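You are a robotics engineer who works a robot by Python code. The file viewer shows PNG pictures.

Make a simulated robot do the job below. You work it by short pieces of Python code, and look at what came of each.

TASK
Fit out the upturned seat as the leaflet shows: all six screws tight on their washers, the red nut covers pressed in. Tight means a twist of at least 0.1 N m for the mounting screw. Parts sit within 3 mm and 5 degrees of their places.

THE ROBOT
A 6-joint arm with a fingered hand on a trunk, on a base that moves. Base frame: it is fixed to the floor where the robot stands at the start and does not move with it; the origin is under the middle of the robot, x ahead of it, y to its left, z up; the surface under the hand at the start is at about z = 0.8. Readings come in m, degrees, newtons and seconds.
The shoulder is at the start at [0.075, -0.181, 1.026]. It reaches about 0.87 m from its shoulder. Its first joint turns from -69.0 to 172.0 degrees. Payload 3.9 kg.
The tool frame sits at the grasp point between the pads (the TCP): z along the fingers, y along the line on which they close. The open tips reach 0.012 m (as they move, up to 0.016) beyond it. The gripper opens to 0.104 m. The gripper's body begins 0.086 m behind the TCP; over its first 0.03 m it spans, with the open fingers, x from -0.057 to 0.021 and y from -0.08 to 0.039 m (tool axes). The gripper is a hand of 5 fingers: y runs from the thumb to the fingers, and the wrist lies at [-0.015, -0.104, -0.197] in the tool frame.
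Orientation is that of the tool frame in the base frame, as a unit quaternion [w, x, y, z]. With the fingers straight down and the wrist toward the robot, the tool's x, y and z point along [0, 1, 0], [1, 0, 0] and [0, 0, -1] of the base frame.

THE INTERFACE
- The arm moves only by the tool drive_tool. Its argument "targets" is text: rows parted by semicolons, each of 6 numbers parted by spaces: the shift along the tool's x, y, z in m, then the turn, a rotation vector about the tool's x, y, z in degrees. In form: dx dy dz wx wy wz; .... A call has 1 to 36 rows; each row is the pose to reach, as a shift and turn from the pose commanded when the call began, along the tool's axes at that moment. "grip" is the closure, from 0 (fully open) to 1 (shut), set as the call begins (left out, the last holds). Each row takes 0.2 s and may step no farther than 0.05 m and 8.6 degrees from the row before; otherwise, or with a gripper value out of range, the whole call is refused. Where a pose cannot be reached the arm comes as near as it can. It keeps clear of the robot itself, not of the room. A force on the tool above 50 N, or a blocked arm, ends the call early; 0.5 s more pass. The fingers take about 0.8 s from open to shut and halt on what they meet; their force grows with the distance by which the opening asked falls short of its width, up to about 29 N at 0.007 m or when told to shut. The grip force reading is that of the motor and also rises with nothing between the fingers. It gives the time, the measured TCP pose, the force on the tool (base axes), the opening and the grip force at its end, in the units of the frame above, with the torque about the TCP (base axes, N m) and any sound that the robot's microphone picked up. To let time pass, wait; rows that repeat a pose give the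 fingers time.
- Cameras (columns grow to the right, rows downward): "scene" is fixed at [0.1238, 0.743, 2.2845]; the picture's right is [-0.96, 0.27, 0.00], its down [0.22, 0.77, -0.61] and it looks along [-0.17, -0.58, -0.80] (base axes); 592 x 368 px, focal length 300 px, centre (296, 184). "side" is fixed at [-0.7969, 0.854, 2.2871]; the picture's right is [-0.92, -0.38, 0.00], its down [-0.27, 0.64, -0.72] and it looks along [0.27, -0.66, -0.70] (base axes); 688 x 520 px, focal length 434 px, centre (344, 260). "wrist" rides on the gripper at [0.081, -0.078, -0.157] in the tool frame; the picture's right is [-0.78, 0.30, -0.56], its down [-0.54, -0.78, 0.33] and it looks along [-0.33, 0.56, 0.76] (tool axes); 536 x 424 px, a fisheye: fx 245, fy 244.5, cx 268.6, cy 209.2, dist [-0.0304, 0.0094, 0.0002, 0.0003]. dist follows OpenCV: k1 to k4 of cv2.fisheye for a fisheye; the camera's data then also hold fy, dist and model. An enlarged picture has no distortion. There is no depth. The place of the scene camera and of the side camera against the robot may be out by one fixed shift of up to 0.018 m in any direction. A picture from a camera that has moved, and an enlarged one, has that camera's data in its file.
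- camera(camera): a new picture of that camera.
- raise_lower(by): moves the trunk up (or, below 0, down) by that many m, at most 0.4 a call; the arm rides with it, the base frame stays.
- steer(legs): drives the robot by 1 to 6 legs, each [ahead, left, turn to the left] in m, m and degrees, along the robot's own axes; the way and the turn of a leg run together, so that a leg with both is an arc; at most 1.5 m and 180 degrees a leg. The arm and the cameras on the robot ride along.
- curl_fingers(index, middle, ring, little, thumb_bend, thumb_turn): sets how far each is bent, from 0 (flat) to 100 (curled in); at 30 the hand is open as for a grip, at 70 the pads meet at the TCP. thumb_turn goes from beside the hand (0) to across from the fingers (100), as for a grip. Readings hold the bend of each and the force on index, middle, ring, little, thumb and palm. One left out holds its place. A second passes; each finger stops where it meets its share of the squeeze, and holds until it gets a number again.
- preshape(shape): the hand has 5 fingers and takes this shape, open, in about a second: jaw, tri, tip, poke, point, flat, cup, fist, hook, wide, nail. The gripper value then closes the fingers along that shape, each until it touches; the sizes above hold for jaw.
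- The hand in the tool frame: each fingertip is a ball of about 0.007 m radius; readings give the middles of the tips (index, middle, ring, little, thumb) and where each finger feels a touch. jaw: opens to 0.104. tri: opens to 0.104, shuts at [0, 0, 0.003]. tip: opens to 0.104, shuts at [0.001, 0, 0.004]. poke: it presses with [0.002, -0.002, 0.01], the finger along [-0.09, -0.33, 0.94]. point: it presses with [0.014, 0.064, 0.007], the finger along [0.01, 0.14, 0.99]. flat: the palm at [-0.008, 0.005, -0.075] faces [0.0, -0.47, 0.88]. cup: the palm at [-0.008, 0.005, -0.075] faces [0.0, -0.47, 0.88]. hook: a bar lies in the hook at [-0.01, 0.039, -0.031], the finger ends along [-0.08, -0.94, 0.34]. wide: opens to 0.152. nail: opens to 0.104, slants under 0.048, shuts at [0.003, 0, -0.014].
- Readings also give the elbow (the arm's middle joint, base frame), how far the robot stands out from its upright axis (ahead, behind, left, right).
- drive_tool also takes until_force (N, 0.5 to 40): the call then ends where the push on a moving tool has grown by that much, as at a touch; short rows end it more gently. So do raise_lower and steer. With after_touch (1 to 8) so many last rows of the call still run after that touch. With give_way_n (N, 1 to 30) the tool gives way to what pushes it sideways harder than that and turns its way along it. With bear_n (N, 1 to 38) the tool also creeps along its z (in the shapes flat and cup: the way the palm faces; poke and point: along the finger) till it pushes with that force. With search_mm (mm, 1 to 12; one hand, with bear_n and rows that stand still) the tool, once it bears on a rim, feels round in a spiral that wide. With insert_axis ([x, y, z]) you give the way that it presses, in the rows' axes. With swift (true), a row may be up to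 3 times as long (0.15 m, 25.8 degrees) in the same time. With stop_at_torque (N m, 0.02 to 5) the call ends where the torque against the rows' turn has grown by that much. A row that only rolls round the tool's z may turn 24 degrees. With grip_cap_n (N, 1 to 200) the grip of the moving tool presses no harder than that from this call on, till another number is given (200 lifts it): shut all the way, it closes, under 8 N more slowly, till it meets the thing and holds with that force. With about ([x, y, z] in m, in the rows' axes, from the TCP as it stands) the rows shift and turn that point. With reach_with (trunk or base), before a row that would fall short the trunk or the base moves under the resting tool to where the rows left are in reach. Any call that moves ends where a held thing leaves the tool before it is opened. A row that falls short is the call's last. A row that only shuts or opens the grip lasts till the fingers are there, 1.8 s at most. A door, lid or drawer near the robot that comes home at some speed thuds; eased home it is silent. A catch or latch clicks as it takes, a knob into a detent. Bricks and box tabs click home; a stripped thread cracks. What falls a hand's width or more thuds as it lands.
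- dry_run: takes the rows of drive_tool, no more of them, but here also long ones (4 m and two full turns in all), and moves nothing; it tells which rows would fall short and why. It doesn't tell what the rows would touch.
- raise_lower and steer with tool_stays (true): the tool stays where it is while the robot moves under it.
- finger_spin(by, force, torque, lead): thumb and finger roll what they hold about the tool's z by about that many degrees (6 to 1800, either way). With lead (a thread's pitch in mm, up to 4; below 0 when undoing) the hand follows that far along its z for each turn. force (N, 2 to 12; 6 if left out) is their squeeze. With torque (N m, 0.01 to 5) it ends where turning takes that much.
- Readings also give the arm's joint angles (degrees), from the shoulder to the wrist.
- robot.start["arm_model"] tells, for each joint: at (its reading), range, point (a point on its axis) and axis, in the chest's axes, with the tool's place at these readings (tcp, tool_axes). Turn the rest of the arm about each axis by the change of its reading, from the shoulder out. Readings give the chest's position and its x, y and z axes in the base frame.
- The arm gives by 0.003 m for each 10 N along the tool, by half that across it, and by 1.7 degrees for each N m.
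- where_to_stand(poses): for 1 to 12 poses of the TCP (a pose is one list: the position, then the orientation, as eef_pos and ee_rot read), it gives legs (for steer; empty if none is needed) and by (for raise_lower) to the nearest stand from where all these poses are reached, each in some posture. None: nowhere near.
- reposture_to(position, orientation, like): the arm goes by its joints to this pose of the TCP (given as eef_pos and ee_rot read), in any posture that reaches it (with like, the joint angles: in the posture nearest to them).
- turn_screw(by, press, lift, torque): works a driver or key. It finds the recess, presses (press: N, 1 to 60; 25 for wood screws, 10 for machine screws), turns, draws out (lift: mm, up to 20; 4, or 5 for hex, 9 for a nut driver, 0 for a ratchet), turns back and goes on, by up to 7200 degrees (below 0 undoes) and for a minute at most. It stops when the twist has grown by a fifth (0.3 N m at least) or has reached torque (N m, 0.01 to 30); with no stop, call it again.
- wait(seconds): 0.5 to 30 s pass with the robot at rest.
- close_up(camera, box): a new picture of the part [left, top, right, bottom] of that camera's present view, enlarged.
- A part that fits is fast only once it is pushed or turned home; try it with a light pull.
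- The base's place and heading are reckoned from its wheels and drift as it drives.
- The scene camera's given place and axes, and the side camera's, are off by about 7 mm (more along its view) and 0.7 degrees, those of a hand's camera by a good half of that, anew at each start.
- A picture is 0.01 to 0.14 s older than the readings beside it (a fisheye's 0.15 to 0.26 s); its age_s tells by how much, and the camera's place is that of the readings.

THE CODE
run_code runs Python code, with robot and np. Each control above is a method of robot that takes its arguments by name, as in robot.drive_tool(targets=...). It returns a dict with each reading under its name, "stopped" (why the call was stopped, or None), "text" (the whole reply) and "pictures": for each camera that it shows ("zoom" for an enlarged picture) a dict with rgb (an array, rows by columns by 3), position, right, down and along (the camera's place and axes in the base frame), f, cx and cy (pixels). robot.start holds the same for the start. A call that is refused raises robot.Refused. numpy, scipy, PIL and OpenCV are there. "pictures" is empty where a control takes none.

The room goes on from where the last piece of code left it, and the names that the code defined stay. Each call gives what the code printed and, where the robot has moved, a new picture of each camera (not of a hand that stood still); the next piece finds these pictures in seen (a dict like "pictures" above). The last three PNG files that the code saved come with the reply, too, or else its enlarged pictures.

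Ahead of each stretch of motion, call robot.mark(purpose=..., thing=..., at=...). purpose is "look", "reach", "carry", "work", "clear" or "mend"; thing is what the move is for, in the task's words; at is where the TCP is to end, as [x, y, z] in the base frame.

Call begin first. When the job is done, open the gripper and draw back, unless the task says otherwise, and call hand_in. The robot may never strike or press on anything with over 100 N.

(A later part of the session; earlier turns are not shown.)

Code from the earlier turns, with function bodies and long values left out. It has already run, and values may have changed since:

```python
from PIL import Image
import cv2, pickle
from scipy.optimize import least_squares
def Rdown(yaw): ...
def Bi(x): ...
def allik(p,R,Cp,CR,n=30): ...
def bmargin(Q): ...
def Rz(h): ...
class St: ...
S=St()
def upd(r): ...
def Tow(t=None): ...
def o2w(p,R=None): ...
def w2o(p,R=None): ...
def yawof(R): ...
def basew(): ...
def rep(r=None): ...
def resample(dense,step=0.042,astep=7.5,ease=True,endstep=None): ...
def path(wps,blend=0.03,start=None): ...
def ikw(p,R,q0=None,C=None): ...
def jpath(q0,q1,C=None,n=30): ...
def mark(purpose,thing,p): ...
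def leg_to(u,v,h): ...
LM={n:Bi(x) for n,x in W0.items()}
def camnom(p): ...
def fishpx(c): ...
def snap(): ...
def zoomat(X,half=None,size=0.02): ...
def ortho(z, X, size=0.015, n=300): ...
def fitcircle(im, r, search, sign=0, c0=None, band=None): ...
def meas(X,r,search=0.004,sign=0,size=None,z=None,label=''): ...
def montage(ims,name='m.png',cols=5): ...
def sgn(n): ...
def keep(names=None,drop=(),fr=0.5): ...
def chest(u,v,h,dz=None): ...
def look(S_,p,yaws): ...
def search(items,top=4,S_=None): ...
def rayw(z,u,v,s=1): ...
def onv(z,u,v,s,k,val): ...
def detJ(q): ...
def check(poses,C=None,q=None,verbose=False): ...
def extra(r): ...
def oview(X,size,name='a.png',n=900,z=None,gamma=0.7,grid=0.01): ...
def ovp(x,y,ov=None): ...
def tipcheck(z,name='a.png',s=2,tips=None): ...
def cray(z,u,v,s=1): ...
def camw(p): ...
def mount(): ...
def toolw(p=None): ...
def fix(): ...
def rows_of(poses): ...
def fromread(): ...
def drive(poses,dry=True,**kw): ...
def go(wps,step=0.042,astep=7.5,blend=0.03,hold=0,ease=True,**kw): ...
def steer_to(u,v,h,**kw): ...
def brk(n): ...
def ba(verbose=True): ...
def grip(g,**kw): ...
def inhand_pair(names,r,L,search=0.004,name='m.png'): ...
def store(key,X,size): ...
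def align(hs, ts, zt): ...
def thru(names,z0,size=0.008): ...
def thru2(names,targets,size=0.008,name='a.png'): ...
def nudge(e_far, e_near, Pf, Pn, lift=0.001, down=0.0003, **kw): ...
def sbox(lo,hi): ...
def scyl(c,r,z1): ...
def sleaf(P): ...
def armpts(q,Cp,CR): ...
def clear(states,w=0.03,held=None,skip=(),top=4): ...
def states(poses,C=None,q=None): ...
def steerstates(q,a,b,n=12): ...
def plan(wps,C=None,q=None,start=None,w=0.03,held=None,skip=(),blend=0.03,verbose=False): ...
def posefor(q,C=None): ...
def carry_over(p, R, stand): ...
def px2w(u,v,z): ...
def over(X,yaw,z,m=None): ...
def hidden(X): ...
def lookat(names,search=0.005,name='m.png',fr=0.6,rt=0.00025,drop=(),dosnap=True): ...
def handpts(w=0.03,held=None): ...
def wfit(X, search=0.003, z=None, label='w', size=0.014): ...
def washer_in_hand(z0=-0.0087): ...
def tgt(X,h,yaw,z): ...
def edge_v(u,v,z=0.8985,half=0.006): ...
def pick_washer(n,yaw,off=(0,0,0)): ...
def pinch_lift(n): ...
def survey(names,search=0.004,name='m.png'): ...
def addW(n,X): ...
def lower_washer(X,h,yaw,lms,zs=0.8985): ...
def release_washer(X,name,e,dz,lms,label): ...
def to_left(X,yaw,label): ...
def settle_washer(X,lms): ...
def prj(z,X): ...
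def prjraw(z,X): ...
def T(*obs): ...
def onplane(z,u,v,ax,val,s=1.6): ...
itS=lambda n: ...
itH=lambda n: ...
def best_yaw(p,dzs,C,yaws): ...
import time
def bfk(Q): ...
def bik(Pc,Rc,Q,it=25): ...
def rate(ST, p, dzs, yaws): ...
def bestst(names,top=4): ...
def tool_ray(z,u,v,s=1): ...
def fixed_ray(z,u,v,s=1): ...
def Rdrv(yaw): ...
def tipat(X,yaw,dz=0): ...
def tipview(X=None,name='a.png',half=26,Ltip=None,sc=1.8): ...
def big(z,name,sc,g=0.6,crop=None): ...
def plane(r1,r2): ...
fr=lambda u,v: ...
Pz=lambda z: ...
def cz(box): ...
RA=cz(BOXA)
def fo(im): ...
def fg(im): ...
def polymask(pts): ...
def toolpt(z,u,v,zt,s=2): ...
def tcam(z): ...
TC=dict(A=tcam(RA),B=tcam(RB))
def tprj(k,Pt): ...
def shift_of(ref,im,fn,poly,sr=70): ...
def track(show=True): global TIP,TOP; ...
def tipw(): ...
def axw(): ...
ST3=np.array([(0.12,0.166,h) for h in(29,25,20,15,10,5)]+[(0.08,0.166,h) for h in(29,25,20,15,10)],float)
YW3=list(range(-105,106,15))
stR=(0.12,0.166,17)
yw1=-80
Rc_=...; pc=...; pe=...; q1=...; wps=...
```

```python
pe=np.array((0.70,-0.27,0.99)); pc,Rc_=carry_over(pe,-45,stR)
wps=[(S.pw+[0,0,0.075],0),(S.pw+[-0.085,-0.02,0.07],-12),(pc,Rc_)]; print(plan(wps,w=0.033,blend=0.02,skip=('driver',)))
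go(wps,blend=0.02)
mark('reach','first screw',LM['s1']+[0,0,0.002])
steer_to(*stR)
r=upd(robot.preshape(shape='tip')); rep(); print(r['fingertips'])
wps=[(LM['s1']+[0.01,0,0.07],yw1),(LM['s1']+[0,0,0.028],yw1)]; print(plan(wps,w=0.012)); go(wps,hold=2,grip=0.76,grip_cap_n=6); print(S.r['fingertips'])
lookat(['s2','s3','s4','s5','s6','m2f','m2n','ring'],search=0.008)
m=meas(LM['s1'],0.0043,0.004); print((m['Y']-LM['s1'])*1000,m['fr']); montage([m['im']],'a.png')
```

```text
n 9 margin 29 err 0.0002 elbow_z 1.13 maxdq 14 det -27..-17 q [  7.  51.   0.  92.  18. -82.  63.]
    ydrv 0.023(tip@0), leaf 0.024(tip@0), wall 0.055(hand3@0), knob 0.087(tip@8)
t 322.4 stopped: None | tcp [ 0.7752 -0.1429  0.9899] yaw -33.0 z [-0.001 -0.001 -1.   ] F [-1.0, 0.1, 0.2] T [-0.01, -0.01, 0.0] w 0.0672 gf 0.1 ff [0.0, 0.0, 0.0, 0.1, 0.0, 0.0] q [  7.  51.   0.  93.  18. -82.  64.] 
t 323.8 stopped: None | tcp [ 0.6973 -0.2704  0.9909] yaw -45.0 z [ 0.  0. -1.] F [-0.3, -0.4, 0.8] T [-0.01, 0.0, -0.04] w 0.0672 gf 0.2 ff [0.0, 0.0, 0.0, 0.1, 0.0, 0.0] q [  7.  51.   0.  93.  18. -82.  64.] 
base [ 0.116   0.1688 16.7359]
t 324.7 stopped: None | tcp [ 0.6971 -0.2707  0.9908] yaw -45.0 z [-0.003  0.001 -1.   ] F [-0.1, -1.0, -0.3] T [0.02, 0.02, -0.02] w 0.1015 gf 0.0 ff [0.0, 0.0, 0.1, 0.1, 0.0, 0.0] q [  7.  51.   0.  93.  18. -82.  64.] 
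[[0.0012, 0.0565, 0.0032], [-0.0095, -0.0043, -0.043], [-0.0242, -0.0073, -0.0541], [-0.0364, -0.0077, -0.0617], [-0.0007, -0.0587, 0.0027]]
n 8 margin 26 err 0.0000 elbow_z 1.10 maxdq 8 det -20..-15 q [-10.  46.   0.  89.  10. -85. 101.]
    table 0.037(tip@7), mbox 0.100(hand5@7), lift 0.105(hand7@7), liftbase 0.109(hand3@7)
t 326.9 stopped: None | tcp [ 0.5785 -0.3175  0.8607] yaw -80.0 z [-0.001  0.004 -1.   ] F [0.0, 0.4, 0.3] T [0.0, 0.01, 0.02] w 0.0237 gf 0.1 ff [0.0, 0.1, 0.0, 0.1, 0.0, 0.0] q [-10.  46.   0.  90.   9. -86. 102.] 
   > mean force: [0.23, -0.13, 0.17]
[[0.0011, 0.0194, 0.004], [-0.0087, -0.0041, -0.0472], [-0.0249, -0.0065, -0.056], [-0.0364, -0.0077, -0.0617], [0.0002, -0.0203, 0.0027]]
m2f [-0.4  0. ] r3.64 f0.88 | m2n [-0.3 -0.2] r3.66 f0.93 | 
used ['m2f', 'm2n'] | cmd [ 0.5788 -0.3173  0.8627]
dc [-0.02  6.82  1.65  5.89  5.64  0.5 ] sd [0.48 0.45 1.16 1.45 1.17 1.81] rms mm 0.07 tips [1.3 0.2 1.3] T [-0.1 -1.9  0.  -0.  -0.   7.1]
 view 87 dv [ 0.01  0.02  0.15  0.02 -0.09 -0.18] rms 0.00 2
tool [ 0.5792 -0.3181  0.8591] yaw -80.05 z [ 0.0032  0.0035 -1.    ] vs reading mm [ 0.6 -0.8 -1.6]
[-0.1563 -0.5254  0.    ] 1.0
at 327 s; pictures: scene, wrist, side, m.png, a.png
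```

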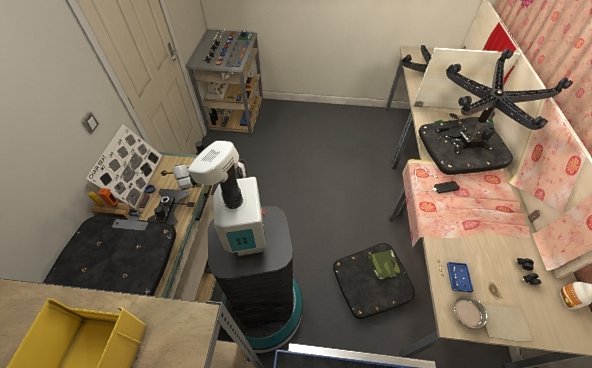

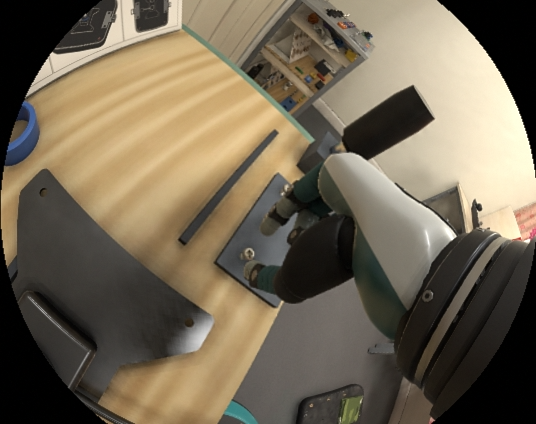

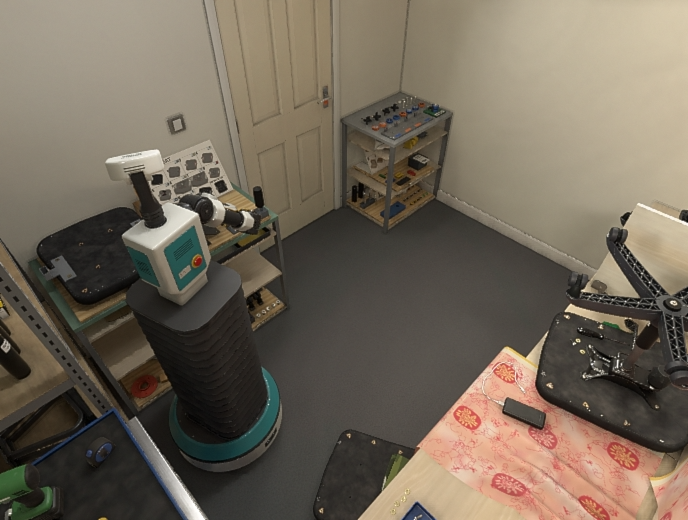

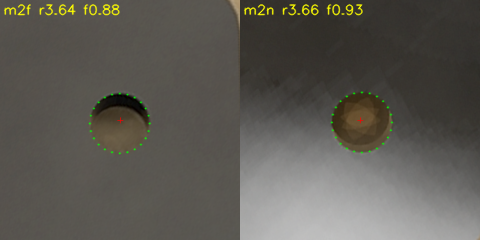

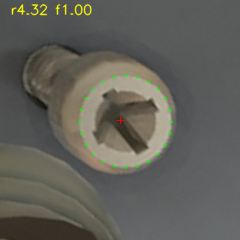

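```python
z=zoomat(LM['s1']-[0,0,0.005],half=14); big(z,'a.png',2,0.7); print(camw(z)[0]-m['Y'])
v=oview(m['Y']+[-0.003,0.003,0],0.014,'b.png',840,z=z,grid=0.002)
```

```text
[0.0615 0.0935 0.1784]
at 327 s; pictures: a.png, b.png
```

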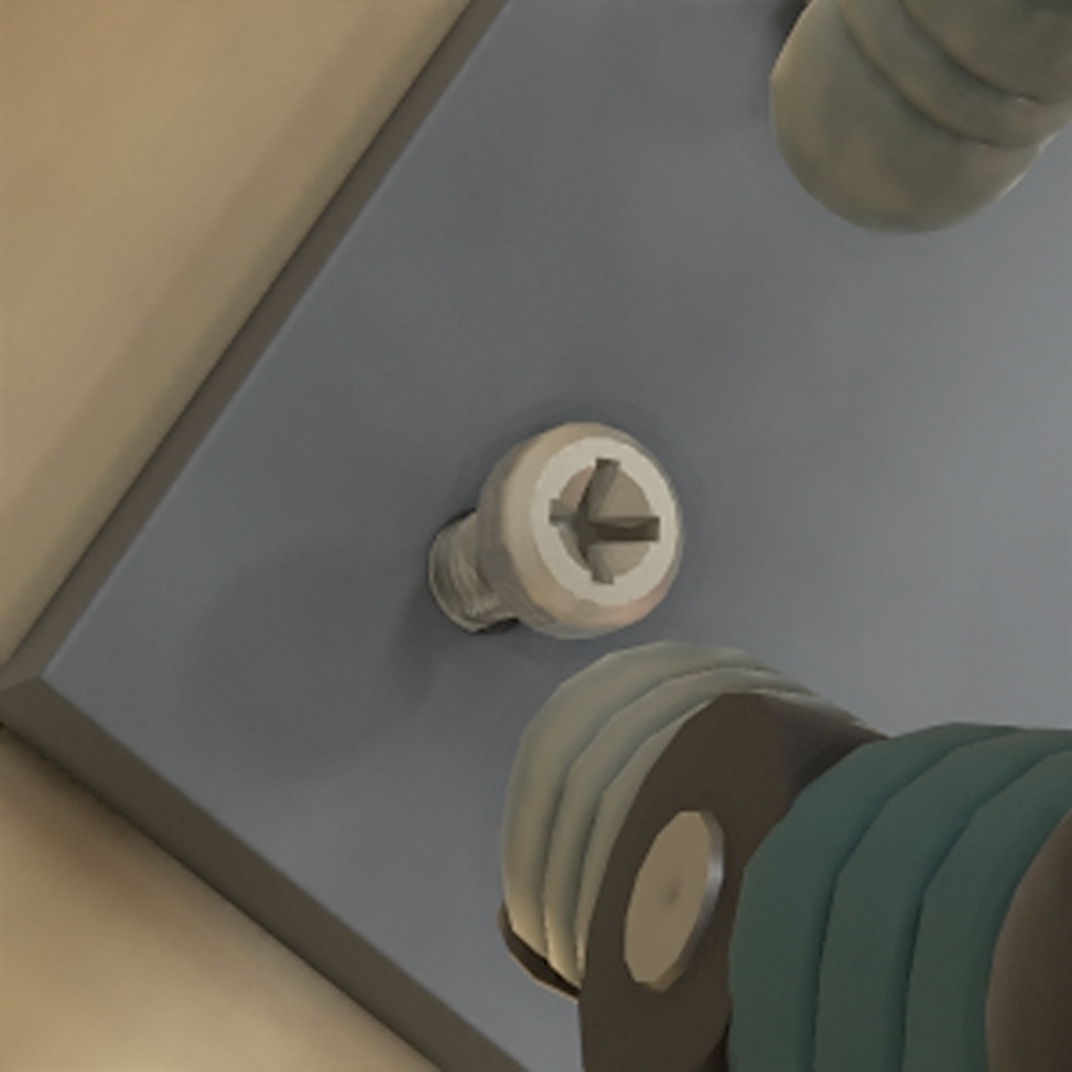

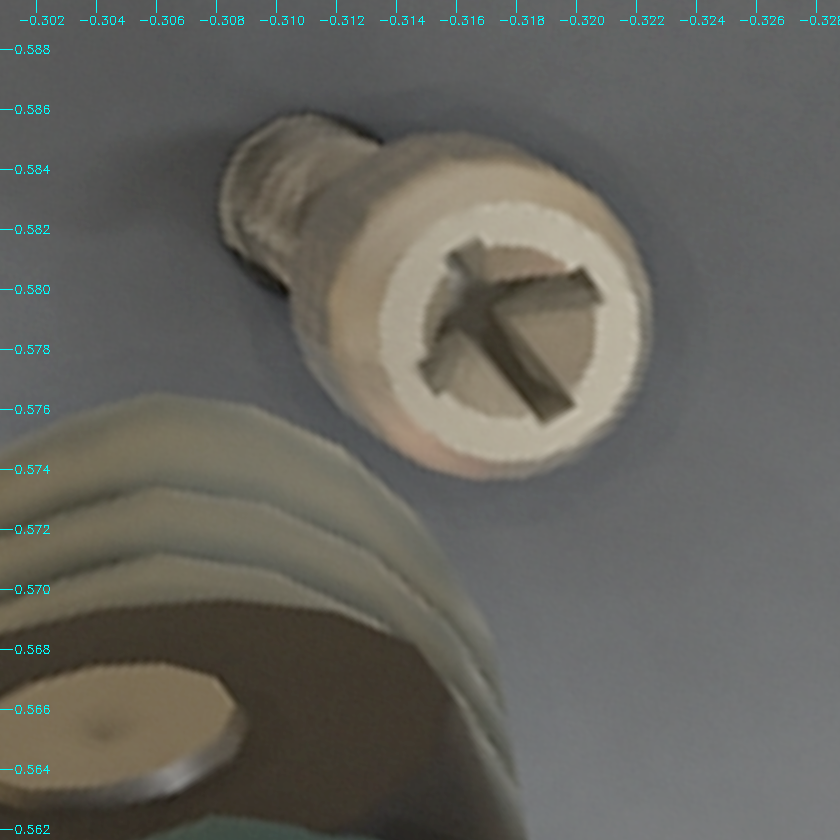

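```python
TM=np.array([0.0007,-0.0004,0.0034])   # middle between the ball tips
def pinchpose(X,yaw,depth=0.0022): R=Rdown(yaw); return np.array(X)-[0,0,depth]-R@TM,R
s1c=m['Y'].copy()
go([pinchpose(s1c,yw1)],step=0.015,hold=2); print(S.r['fingertips'])
lookat(['m2f','m2n'])
m=meas(s1c,0.0043,0.004); print((m['Y']-s1c)*1000,m['fr'],m['r']); print('head in tool',S.Rw.T@(m['Y']-S.pw))
z=zoomat(s1c-[0,0,0.003],half=14); big(z,'a.png',1.5,0.7)
c=prjraw(seen['side'],s1c); big(robot.close_up(camera='side',box=[int(c[0])-10,int(c[1])-12,int(c[0])+10,int(c[1])+8])['pictures']['zoom'],'b.png',1.5)
```

```text
t 328.2 stopped: None | tcp [ 0.577  -0.3177  0.8382] yaw -80.1 z [ 0.001 -0.004 -1.   ] F [-0.1, -0.6, -0.1] T [0.02, 0.02, -0.01] w 0.0237 gf 0.1 ff [0.0, 0.0, 0.1, 0.1, 0.0, 0.0] q [ -9.  43.   0.  86.   6. -83. 100.] 
   > mean force: [0.0, 0.27, 0.66]
[[0.0011, 0.0194, 0.004], [-0.0087, -0.0041, -0.0472], [-0.0249, -0.0065, -0.056], [-0.0364, -0.0077, -0.0617], [0.0002, -0.0203, 0.0027]]
m2f [-1.2 -0.6] r3.61 f0.61 | m2n [-0.1 -0.5] r3.65 f0.94 | 
used ['m2f', 'm2n'] | cmd [ 0.578  -0.3183  0.8359]
dc [-0.01  6.81  1.65  5.86  5.6   0.55] sd [0.48 0.45 1.16 1.45 1.17 1.81] rms mm 0.07 tips [1.3 0.2 1.3] T [-0.  -1.8  0.  -0.  -0.   7.5]
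 view 88 dv [ 0.14  0.27  1.01  0.21 -0.51  0.44] rms 0.00 2
tool [ 0.5783 -0.319   0.8383] yaw -80.01 z [ 0.0031 -0.005  -1.    ] vs reading mm [ 1.1 -1.7  0.1]
[0.1021 0.1739 0.    ] 0.9027777777777778 0.004314445937056442
head in tool [ 0.0007 -0.0013  0.0036]
at 328 s; pictures: scene, wrist, side, m.png, a.png, b.png
```

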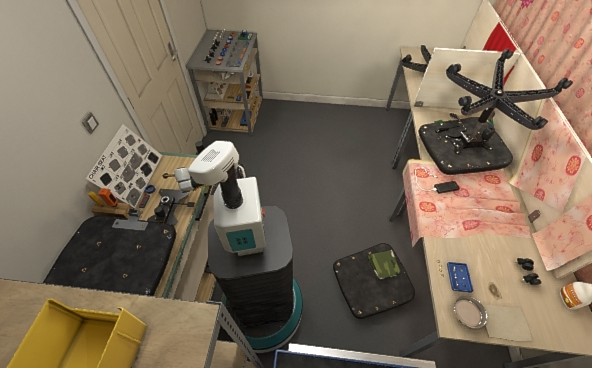

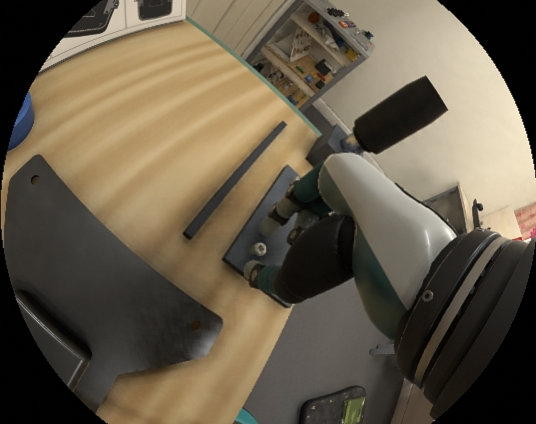

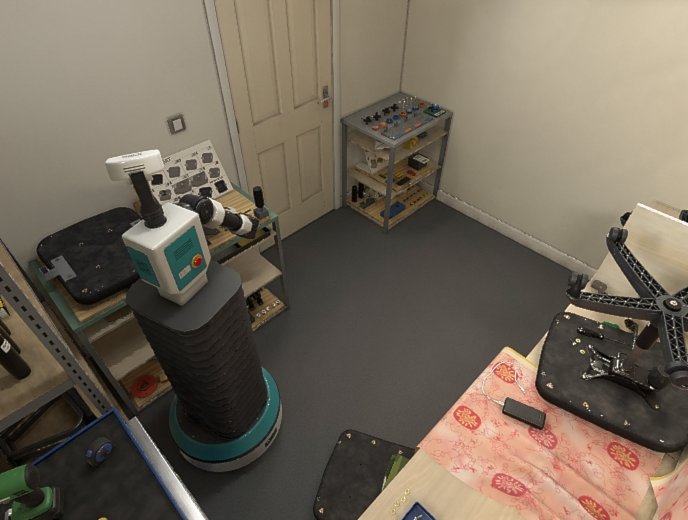

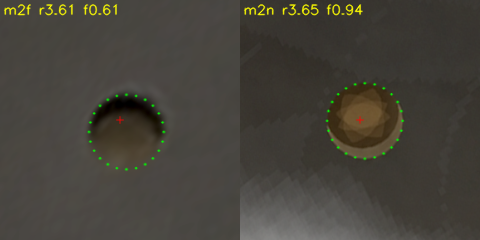

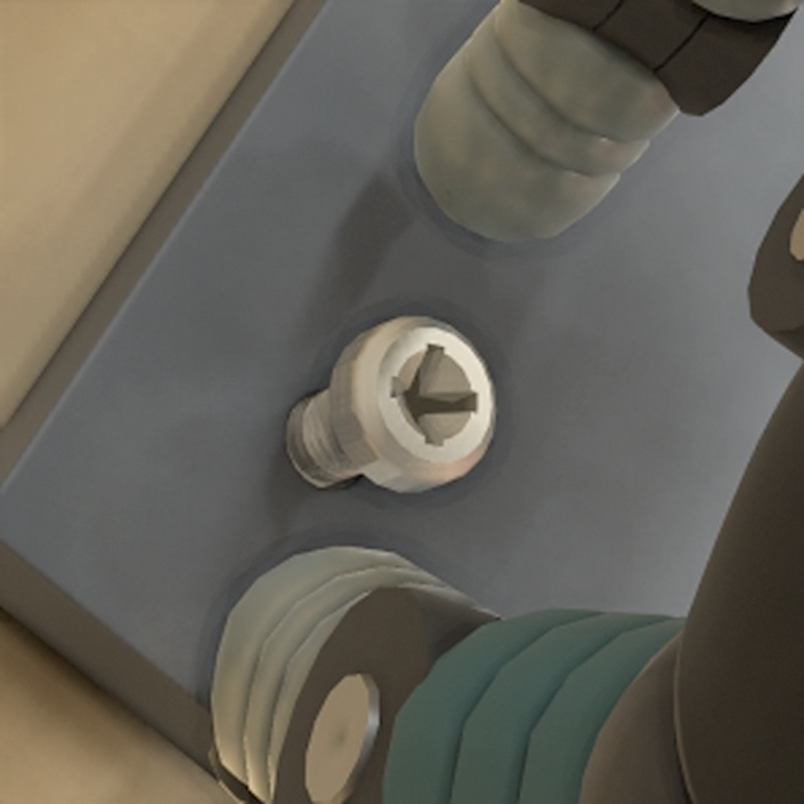

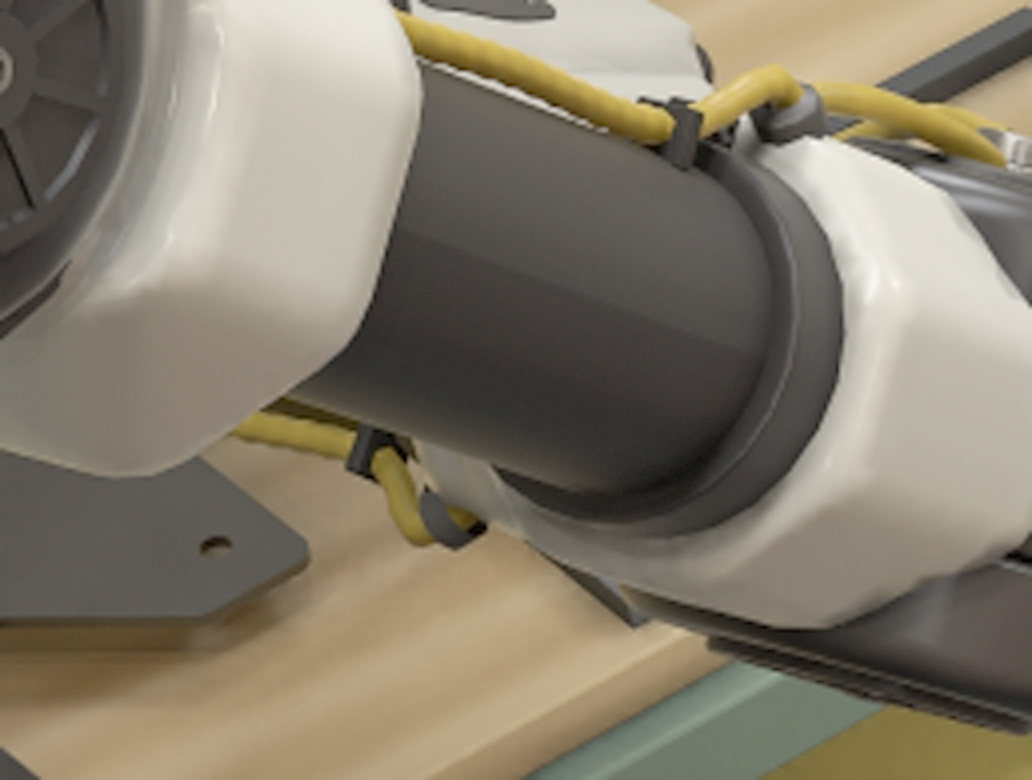

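```python
p,R=pinchpose(m['Y'],yw1); R0=S.Rw; p=m['Y']-[0,0,0.0022]-R0@TM
drive([(p,R0)]*3,dry=False)
lookat(['m2f','m2n']); m=meas(s1c,0.0043,0.004); print('head in tool',S.Rw.T@(m['Y']-S.pw))
grip(1.0,grip_cap_n=6); print(S.r['fingertips'])
snap(); BOXS=[232,218,292,278]; zq=cz(BOXS); big(zq,'a.png',1.6,0.7)
mark('carry','first screw',S.pw+[0,0,0.03])
p0=S.pw.copy(); R0=S.Rw
drive([(p0+[0,0,z],R0) for z in(0.002,0.006,0.014,0.024,0.03,0.03,0.03)],dry=False); print(S.r['fingertips'])
snap(); zq2=cz(BOXS); big(zq2,'b.png',1.6,0.7)
```

```text
t 328.9 stopped: None | tcp [ 0.5785 -0.3171  0.8361] yaw -80.0 z [ 0.001 -0.004 -1.   ] F [0.7, 0.1, -0.1] T [0.01, 0.02, -0.02] w 0.0237 gf 0.1 ff [0.0, 0.0, 0.0, 0.1, 0.0, 0.1] q [ -9.  42.   0.  86.   5. -83. 100.] 
   > mean force: [0.06, 0.18, 0.3]
m2f [2.  0.9] r3.65 f0.65 | m2n [1.6 0.8] r3.68 f0.94 | 
used ['m2f', 'm2n'] | cmd [ 0.5781 -0.3181  0.8359]
dc [-0.01  6.81  1.66  5.87  5.61  0.54] sd [0.48 0.45 1.16 1.45 1.17 1.81] rms mm 0.07 tips [1.3 0.2 1.3] T [-0.5 -1.9  0.  -0.  -0.   7.2]
 view 89 dv [-0.93 -0.47 -0.27 -0.5   1.26 -0.79] rms 0.00 2
tool [ 0.5781 -0.318   0.836 ] yaw -80.03 z [ 0.0012 -0.0044 -1.    ] vs reading mm [ 0.2 -0.6 -0.1]
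head in tool [ 0.0005 -0.0001  0.0012]
t 330.5 stopped: None | tcp [ 0.578  -0.3173  0.8366] yaw -80.1 z [ 0.001 -0.004 -1.   ] F [-0.1, 0.3, 1.7] T [-0.02, -0.01, -0.01] w 0.0052 gf 5.9 ff [5.5, 0.1, 0.1, 0.0, 5.4, 0.0] q [ -9.  42.   0.  86.   5. -83. 100.] 
   > mean force: [0.0, 0.03, 0.13]
   > touch: [[0.0006, 0.0043, 0.0046], -, -, -, [-0.0004, -0.006, 0.0036]]
[[0.0012, 0.01, 0.0047], [-0.009, -0.0045, -0.0531], [-0.0254, -0.0072, -0.0596], [-0.0364, -0.0069, -0.0665], [0.0001, -0.0125, 0.003]]
t 332.0 stopped: None | tcp [ 0.5766 -0.3157  0.8653] yaw -80.1 z [ 0.001 -0.004 -1.   ] F [0.3, -0.6, 0.1] T [0.02, 0.02, 0.04] w 0.0051 gf 5.5 ff [5.1, 0.1, 0.1, 0.0, 5.3, 0.1] q [-11.  47.   0.  91.  10. -86. 102.] 
   > mean force: [-0.24, 0.34, -0.24]
   > touch: [[-0.0002, 0.0041, 0.0056], -, -, -, [0.0003, -0.0061, 0.0044]]
[[0.0012, 0.01, 0.0047], [-0.0085, -0.0016, -0.0589], [-0.0254, -0.005, -0.0648], [-0.037, -0.0056, -0.0703], [0.0001, -0.0125, 0.003]]
at 332 s; pictures: scene, wrist, side, m.png, a.png, b.png
```

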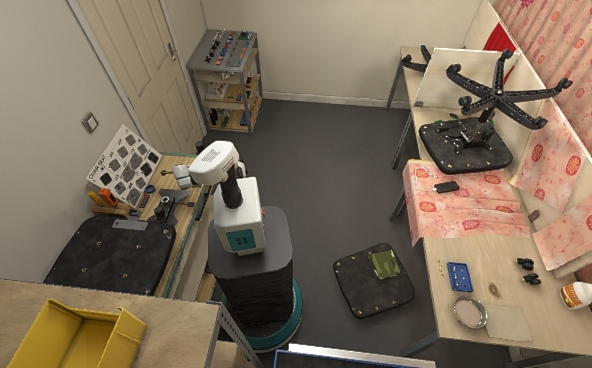

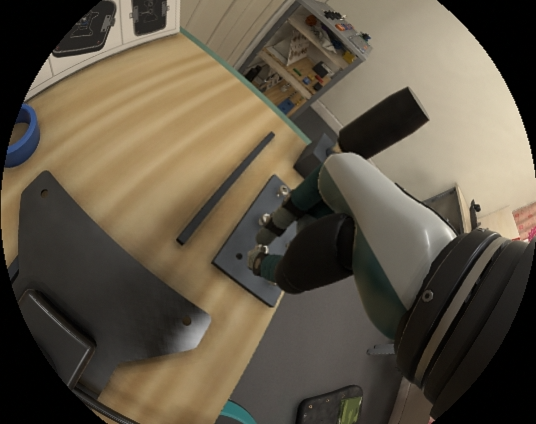

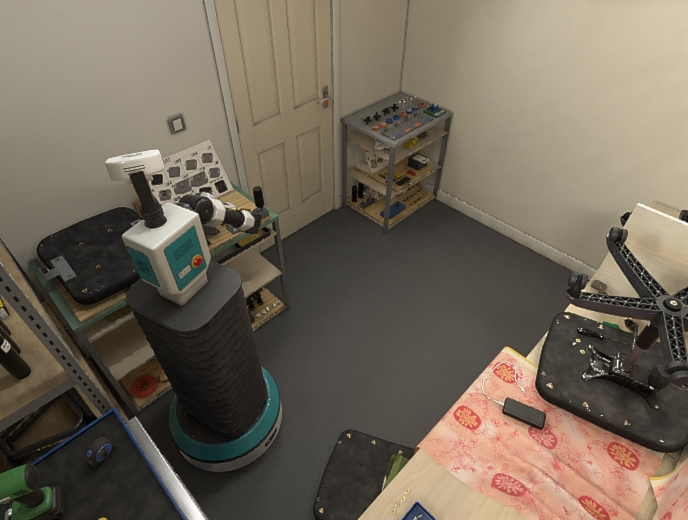

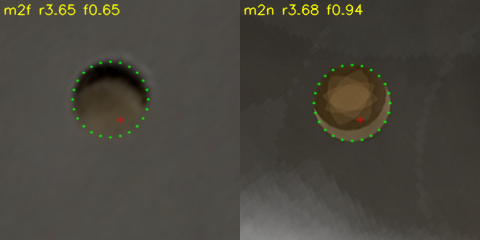

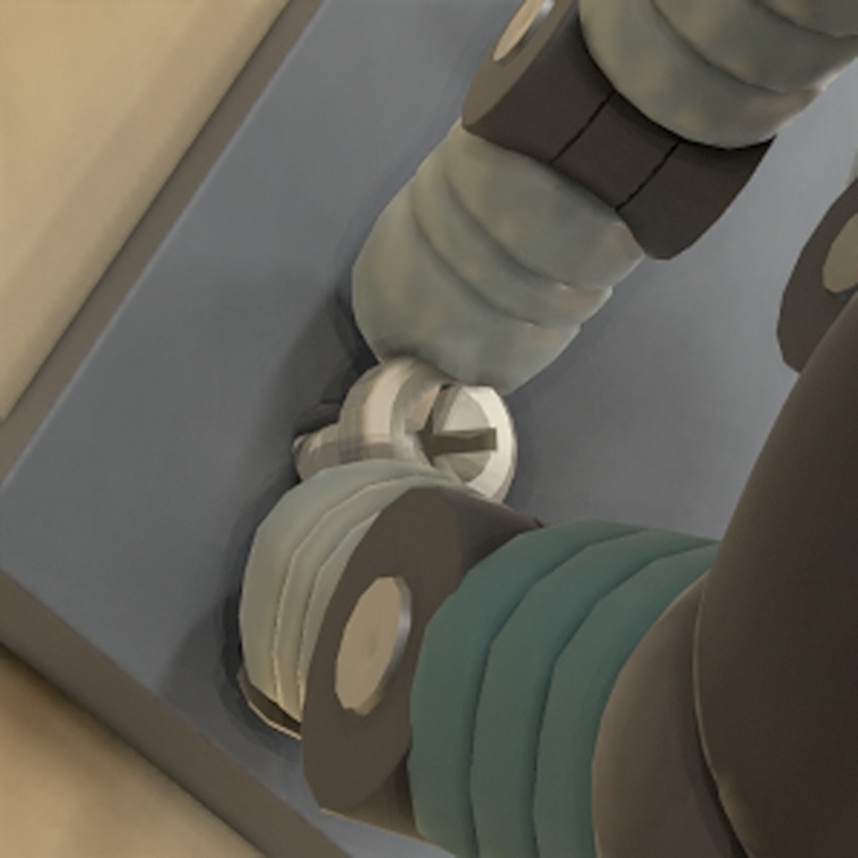

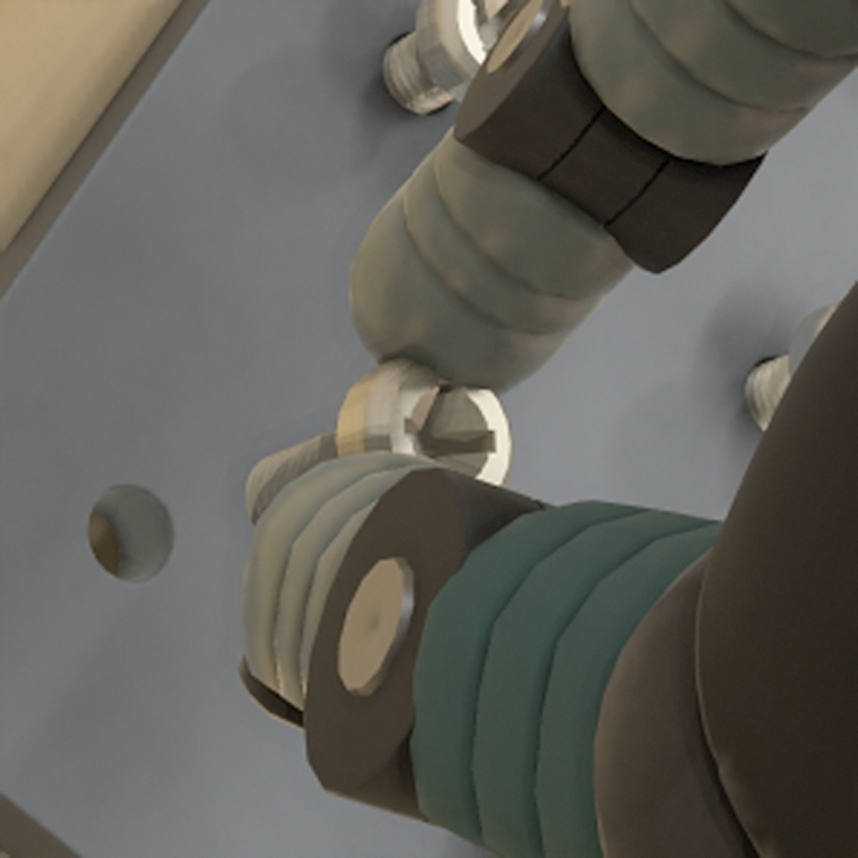

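```python
SL=0.0198
def screw_pts(x,zh,o,SL_=None):
    # x: head x,y, end dx,dy (tool frame); returns outline points, outward normals' helper points and tags
    H=np.array([x[0],x[1],zh]); Ls=SL if SL_ is None else SL_; a=np.array([x[2],x[3],Ls]); a/=np.linalg.norm(a)
    e1=(o-H)-((o-H)@a)*a; e1/=np.linalg.norm(e1); e2=np.cross(a,e1); out=[]
    def arc(r,d,t0,t1,n,tag):
        for t in np.radians(np.linspace(t0,t1,n)):
            u=np.cos(t)*e1+np.sin(t)*e2; out.append((H+a*d+r*u,H+a*d+(r+0.0003)*u,tag))
    arc(0.0043,0,140,215,9,'top'); arc(0.0055,0.0013,145,215,9,'rim'); arc(0.0055,0.0037,*S.arcb,9,'bot')
    for d in np.linspace(0.0105,Ls-0.001,10): out.append((H+a*d+S.side*0.003*e2,H+a*d+S.side*0.0033*e2,'shank'))
    arc(0.003,Ls,*S.arce,9,'end')
    return out
S.side=1; S.arcb=(10,70); S.arce=(10,80)
def screw_fit(z,x0,zh,name='a.png',it=3,fitL=False):
    o,Rc=tcam(z); pj=lambda P_:(lambda c:np.array([z['cx']+z['f']*c[0]/c[2],z['cy']+z['f']*c[1]/c[2]]))(Rc.T@(P_-o))
    f=cv2.GaussianBlur(255*(z['rgb'].astype('f4')/255)**0.6,(0,0),1.0); gx_=cv2.Sobel(f,cv2.CV_32F,1,0)/8; gy_=cv2.Sobel(f,cv2.CV_32F,0,1)/8
    x=np.array(x0,float); E=None
    for k in range(it):
        pts=screw_pts(x,zh,o); P_=np.array([pj(p[0]) for p in pts]); N=np.array([pj(p[1]) for p in pts])-P_; N/=np.linalg.norm(N,axis=1)[:,None]
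        ds=np.arange(-1,1.01,0.04)*(9,5,3)[min(k,2)]; Q=(P_[None]+ds[:,None,None]*N[None]).astype('f4')
        G=np.linalg.norm(cv2.remap(gx_,Q[...,0],Q[...,1],1)*N[None,:,0,None]+cv2.remap(gy_,Q[...,0],Q[...,1],1)*N[None,:,1,None],axis=2)*np.exp(-(ds[:,None]/ds[-1])**2*0.5)
        E=P_+ds[G.argmax(0)][:,None]*N; wt=np.minimum(1,G.max(0)/4)
        res=lambda y:np.r_[((np.array([pj(p[0]) for p in screw_pts(y,zh,o)])-E)*N).sum(1)*wt,(y-x0)/0.002]
        s=least_squares(res,x,loss='cauchy',f_scale=1.0,x_scale=1e-3); x=s.x
    v=cv2.resize(np.clip(255*(z['rgb']/255.)**0.7,0,255).astype('uint8'),None,fx=3,fy=3,interpolation=cv2.INTER_CUBIC)
    for p in screw_pts(x,zh,o): a=(pj(p[0])+.5)*3-.5; cv2.circle(v,(int(a[0]),int(a[1])),2,(0,255,0),-1)
    Hh=np.array([x[0],x[1],zh]); a=np.array([x[2],x[3],SL]); En=Hh+a/np.linalg.norm(a)*SL
    for P_ in(Hh,En): a=(pj(P_)+.5)*3-.5; cv2.drawMarker(v,(int(a[0]),int(a[1])),(255,0,0),cv2.MARKER_CROSS,14)
    c=((pj(Hh)+pj(En))/2*3).astype(int); Image.fromarray(v[max(0,c[1]-330):c[1]+330,max(0,c[0]-420):c[0]+420]).save(name)
    print('head',(Hh*1000).round(2),'end',(En*1000).round(2),'tilt deg',np.degrees(x[2:]/SL).round(1)); return x,Hh,En
o_,Rc_=tcam(zq2); e1=np.array([o_[0],o_[1],0]); e1/=np.linalg.norm(e1); print(np.cross([0,0,1],e1))
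screw_fit(zq2,[0.0006,-0.001,0,0],0.002,'a.png',it=0); screw_fit(zq2,[0.0006,-0.001,0,0],0.002,'b.png')
big(robot.close_up(camera='scene',box=[184,170,202,188])['pictures']['zoom'],'c.png',2)
```

```text
[ 0.7315  0.6818 -0.    ]
head [ 0.6 -1.   2. ] end [ 0.6 -1.  21.8] tilt deg [0. 0.]
head [2.1  0.18 2.  ] end [ 0.19 -2.81 21.48] tilt deg [-5.6 -8.8]
at 332 s; pictures: a.png, b.png, c.png
```

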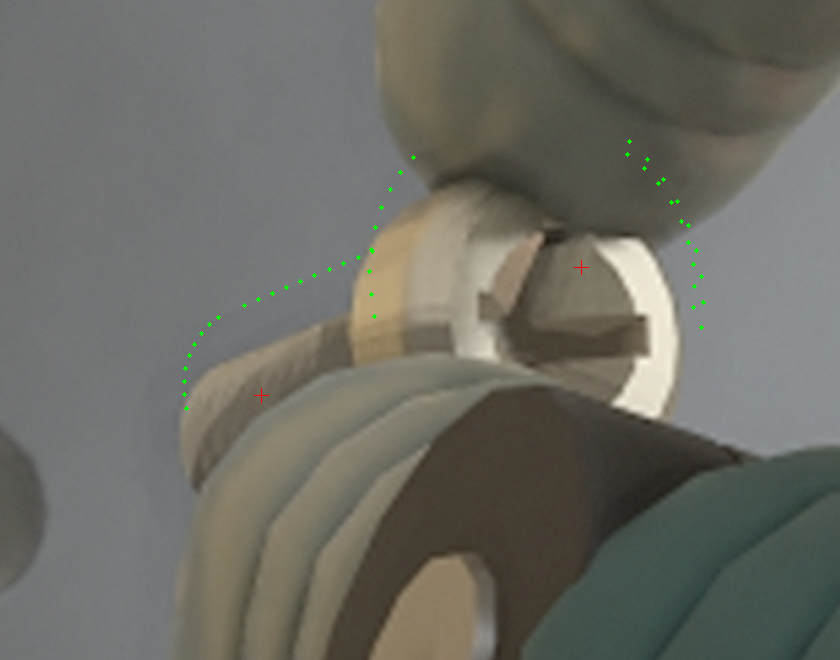

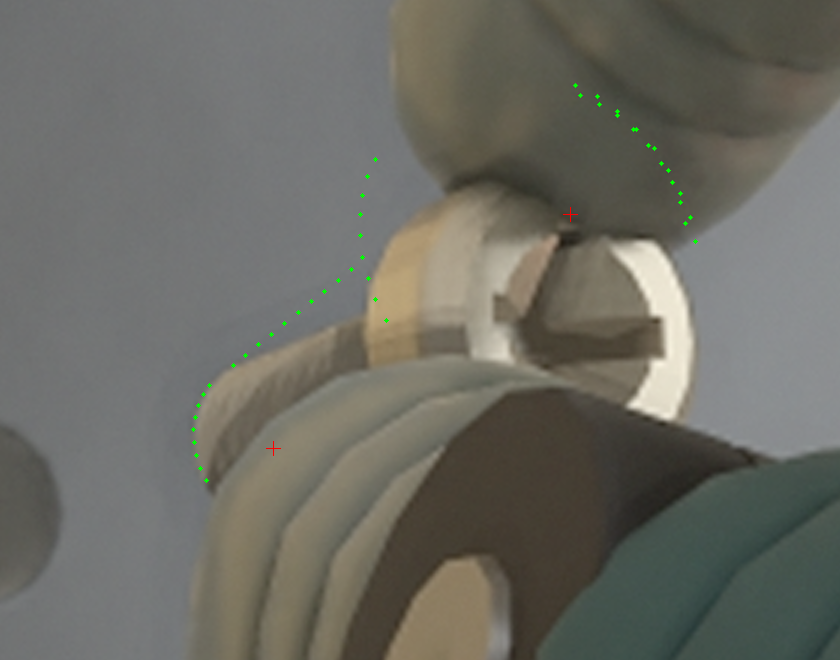

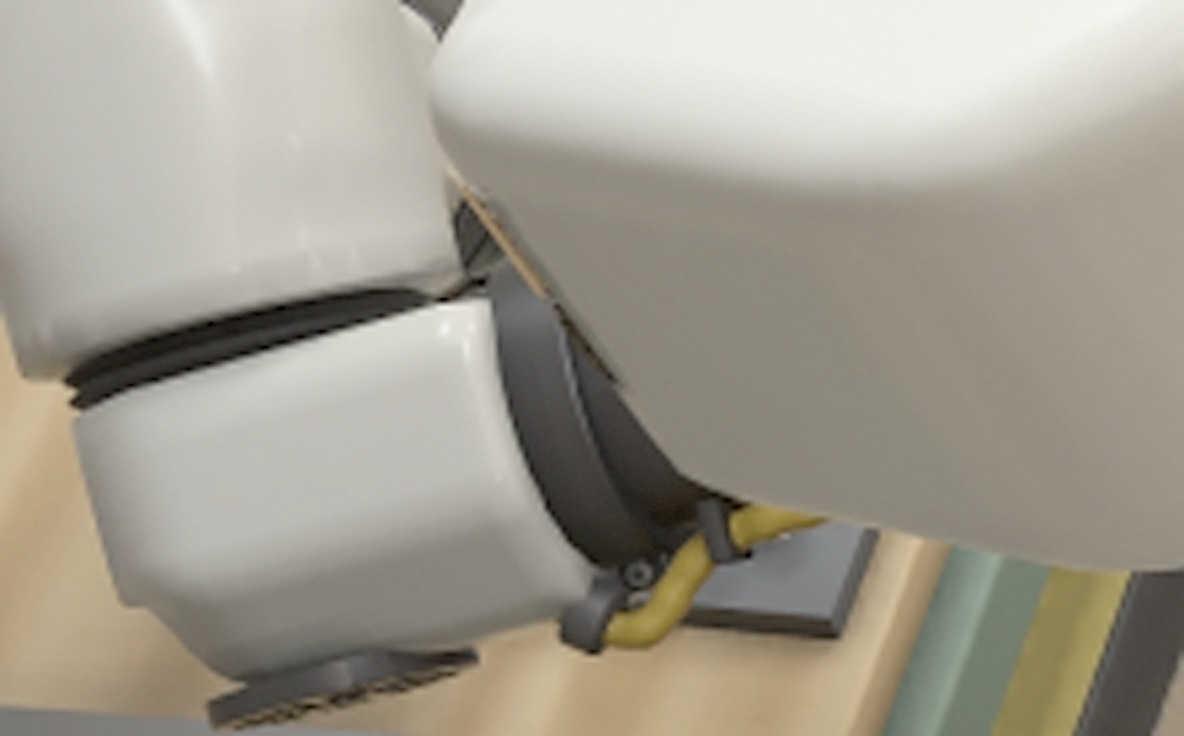

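```python
def screw_pts(x,zh,o,SL_=None):
    H=np.array([x[0],x[1],zh]); Ls=SL if SL_ is None else SL_; a=np.array([x[2],x[3],Ls]); a/=np.linalg.norm(a)
    e1=(o-H)-((o-H)@a)*a; e1/=np.linalg.norm(e1); e2=np.cross(a,e1); out=[]
    def arc(r,d,t0,t1,n,tag):
        for t in np.radians(np.linspace(t0,t1,n)):
            u=np.cos(t)*e1+np.sin(t)*e2; out.append((H+a*d+r*u,H+a*d+(r+0.0003)*u,tag))
    arc(0.0043,0,165,232,9,'top'); arc(0.0043,0,5,55,6,'top2'); arc(0.0055,0.0013,175,230,7,'rim'); arc(0.0055,0.0037,18,80,9,'bot')
    for d in np.linspace(0.0115,Ls-0.001,10): out.append((H+a*d+0.003*e2,H+a*d+0.0033*e2,'shank'))
    arc(0.003,Ls,10,80,9,'end')
    return out
def screw_coarse(z,zh,c0=(0.0003,-0.002),rng=0.003):
    o,Rc=tcam(z)
    def pjs(P_): c=(P_-o)@Rc; return np.stack([z['cx']+z['f']*c[...,0]/c[...,2],z['cy']+z['f']*c[...,1]/c[...,2]],-1)
    f=cv2.GaussianBlur(255*(z['rgb'].astype('f4')/255)**0.6,(0,0),1.8); gx_=cv2.Sobel(f,cv2.CV_32F,1,0)/8; gy_=cv2.Sobel(f,cv2.CV_32F,0,1)/8
    def score(xs,tags):
        out=[]
        for x in xs:
            pts=[p for p in screw_pts(x,zh,o) if p[2] in tags]; P_=pjs(np.array([p[0] for p in pts])); N=pjs(np.array([p[1] for p in pts]))-P_; N/=np.linalg.norm(N,axis=1)[:,None]; Q=P_[None].astype('f4')
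            out.append(np.sqrt(np.linalg.norm(cv2.remap(gx_,Q[...,0],Q[...,1],1)[0]*N[:,:1]+cv2.remap(gy_,Q[...,0],Q[...,1],1)[0]*N[:,1:],axis=1)).mean())
        return np.array(xs[int(np.argmax(out))])
    g=np.arange(-rng,rng+1e-6,0.0003); x=score([(c0[0]+a,c0[1]+b,0,0) for a in g for b in g],('top','top2','rim','bot'))
    return score([(x[0],x[1],a,b) for a in g for b in g],('shank','end'))
t0=time.time(); x0=screw_coarse(zq2,0.002); print(x0,time.time()-t0); xs,Hh,En=screw_fit(zq2,x0,0.002,'a.png')
```

```text
[ 0.0006 -0.0032 -0.0006  0.0006] 1.279364824295044
head [ 0.58 -3.21  2.  ] end [ 0.1  -2.73 21.79] tilt deg [-1.4  1.4]
at 332 s; pictures: a.png
```

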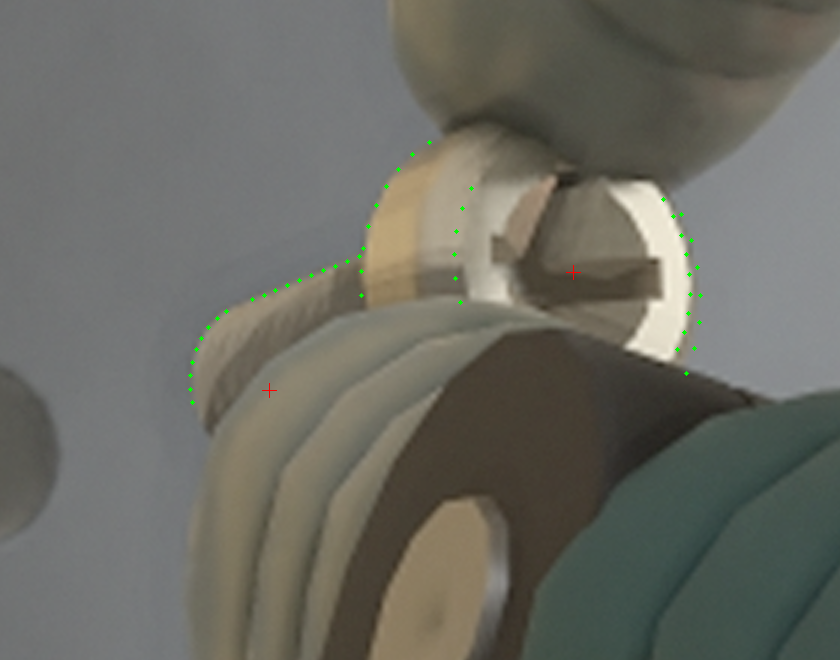

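```python
def pjt(z,P_):
    o,Rc=tcam(z); c=Rc.T@(np.array(P_)-o); return np.array([z['cx']+z['f']*c[0]/c[2],z['cy']+z['f']*c[1]/c[2]]),z['f']/c[2]
v=cv2.resize(np.clip(255*(zq2['rgb']/255.)**0.7,0,255).astype('uint8'),None,fx=1.8,fy=1.8,interpolation=cv2.INTER_CUBIC)
for P_,r_ in((S.r['fingertips'][0],0.007),(S.r['fingertips'][4],0.007),((0.0005,-0.0001,0.0012),0.0043),(S.Rw.T@(np.array([*LM['s1'][:2],0.8209])-S.pw),0.0033)):
    a,k=pjt(zq2,P_); a=(a+.5)*1.8-.5; cv2.circle(v,(int(a[0]),int(a[1])),int(r_*k*1.8),(0,255,0),1); cv2.drawMarker(v,(int(a[0]),int(a[1])),(0,255,0),cv2.MARKER_CROSS,10)
Image.fromarray(v).save('a.png'); print(tcam(zq2)[0],tcam(RA)[0],S.pw)
```

```text
[ 0.077  -0.0826 -0.1521] [-0.0952 -0.0528 -0.3452] [ 0.5781 -0.318   0.866 ]
at 332 s; pictures: a.png
```

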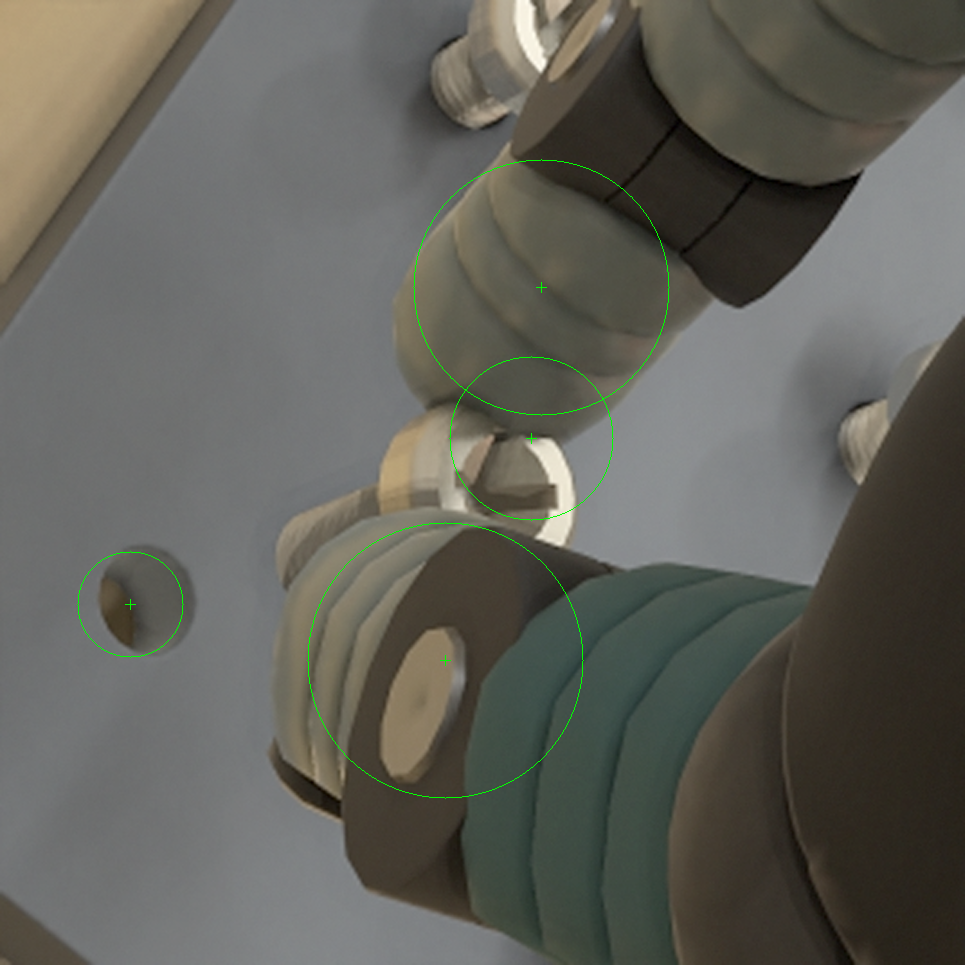

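```python
lookat(['m2f','m2n','s2','s3']); zq2=cz(BOXS); print(tcam(zq2)[0],TC['A'][0])
def screw_in_hand(zh=0.0018,name='a.png',c0=None):
    z=cz(BOXS); S.zs=z; x0=screw_coarse(z,zh,c0=c0 or (0.0005,-0.001),rng=0.0027); return screw_fit(z,x0,zh,name)
xs,Hh,En=screw_in_hand()
m=meas(np.array([*LM['s1'][:2],0.8209]),0.0033,0.003); print((m['Y']-LM['s1'])*1000,m['r'],m['fr'])
```

```text
m2f [ 0.1 -0.4] r3.66 f0.92 | m2n [-0.1 -0.2] r3.67 f0.90 | s2 [-0.3 -0.2] r4.35 f0.54 | 
used ['m2f', 'm2n'] | cmd [ 0.5781 -0.318   0.866 ]
dc [-0.02  6.81  1.66  5.87  5.61  0.53] sd [0.48 0.45 1.16 1.45 1.16 1.81] rms mm 0.07 tips [1.3 0.2 1.3] T [-0.6 -2.1  0.  -0.  -0.   7.6]
 view 92 dv [ 0.01  0.14 -0.21  0.2   0.17  1.27] rms 0.00 2
tool [ 0.5783 -0.3175  0.8644] yaw -80.05 z [ 0.0018 -0.0044 -1.    ] vs reading mm [ 1.7 -1.9 -0.9]
[ 0.0768 -0.0824 -0.1535] [ 0.0768 -0.0824 -0.1535]
head [-0.17 -2.18  1.8 ] end [-0.56 -1.85 21.59] tilt deg [-1.1  0.9]
[ -0.5337  -0.7626 -13.7918] 0.003345149820255077 0.9583333333333334
at 332 s; pictures: m.png, a.png
```

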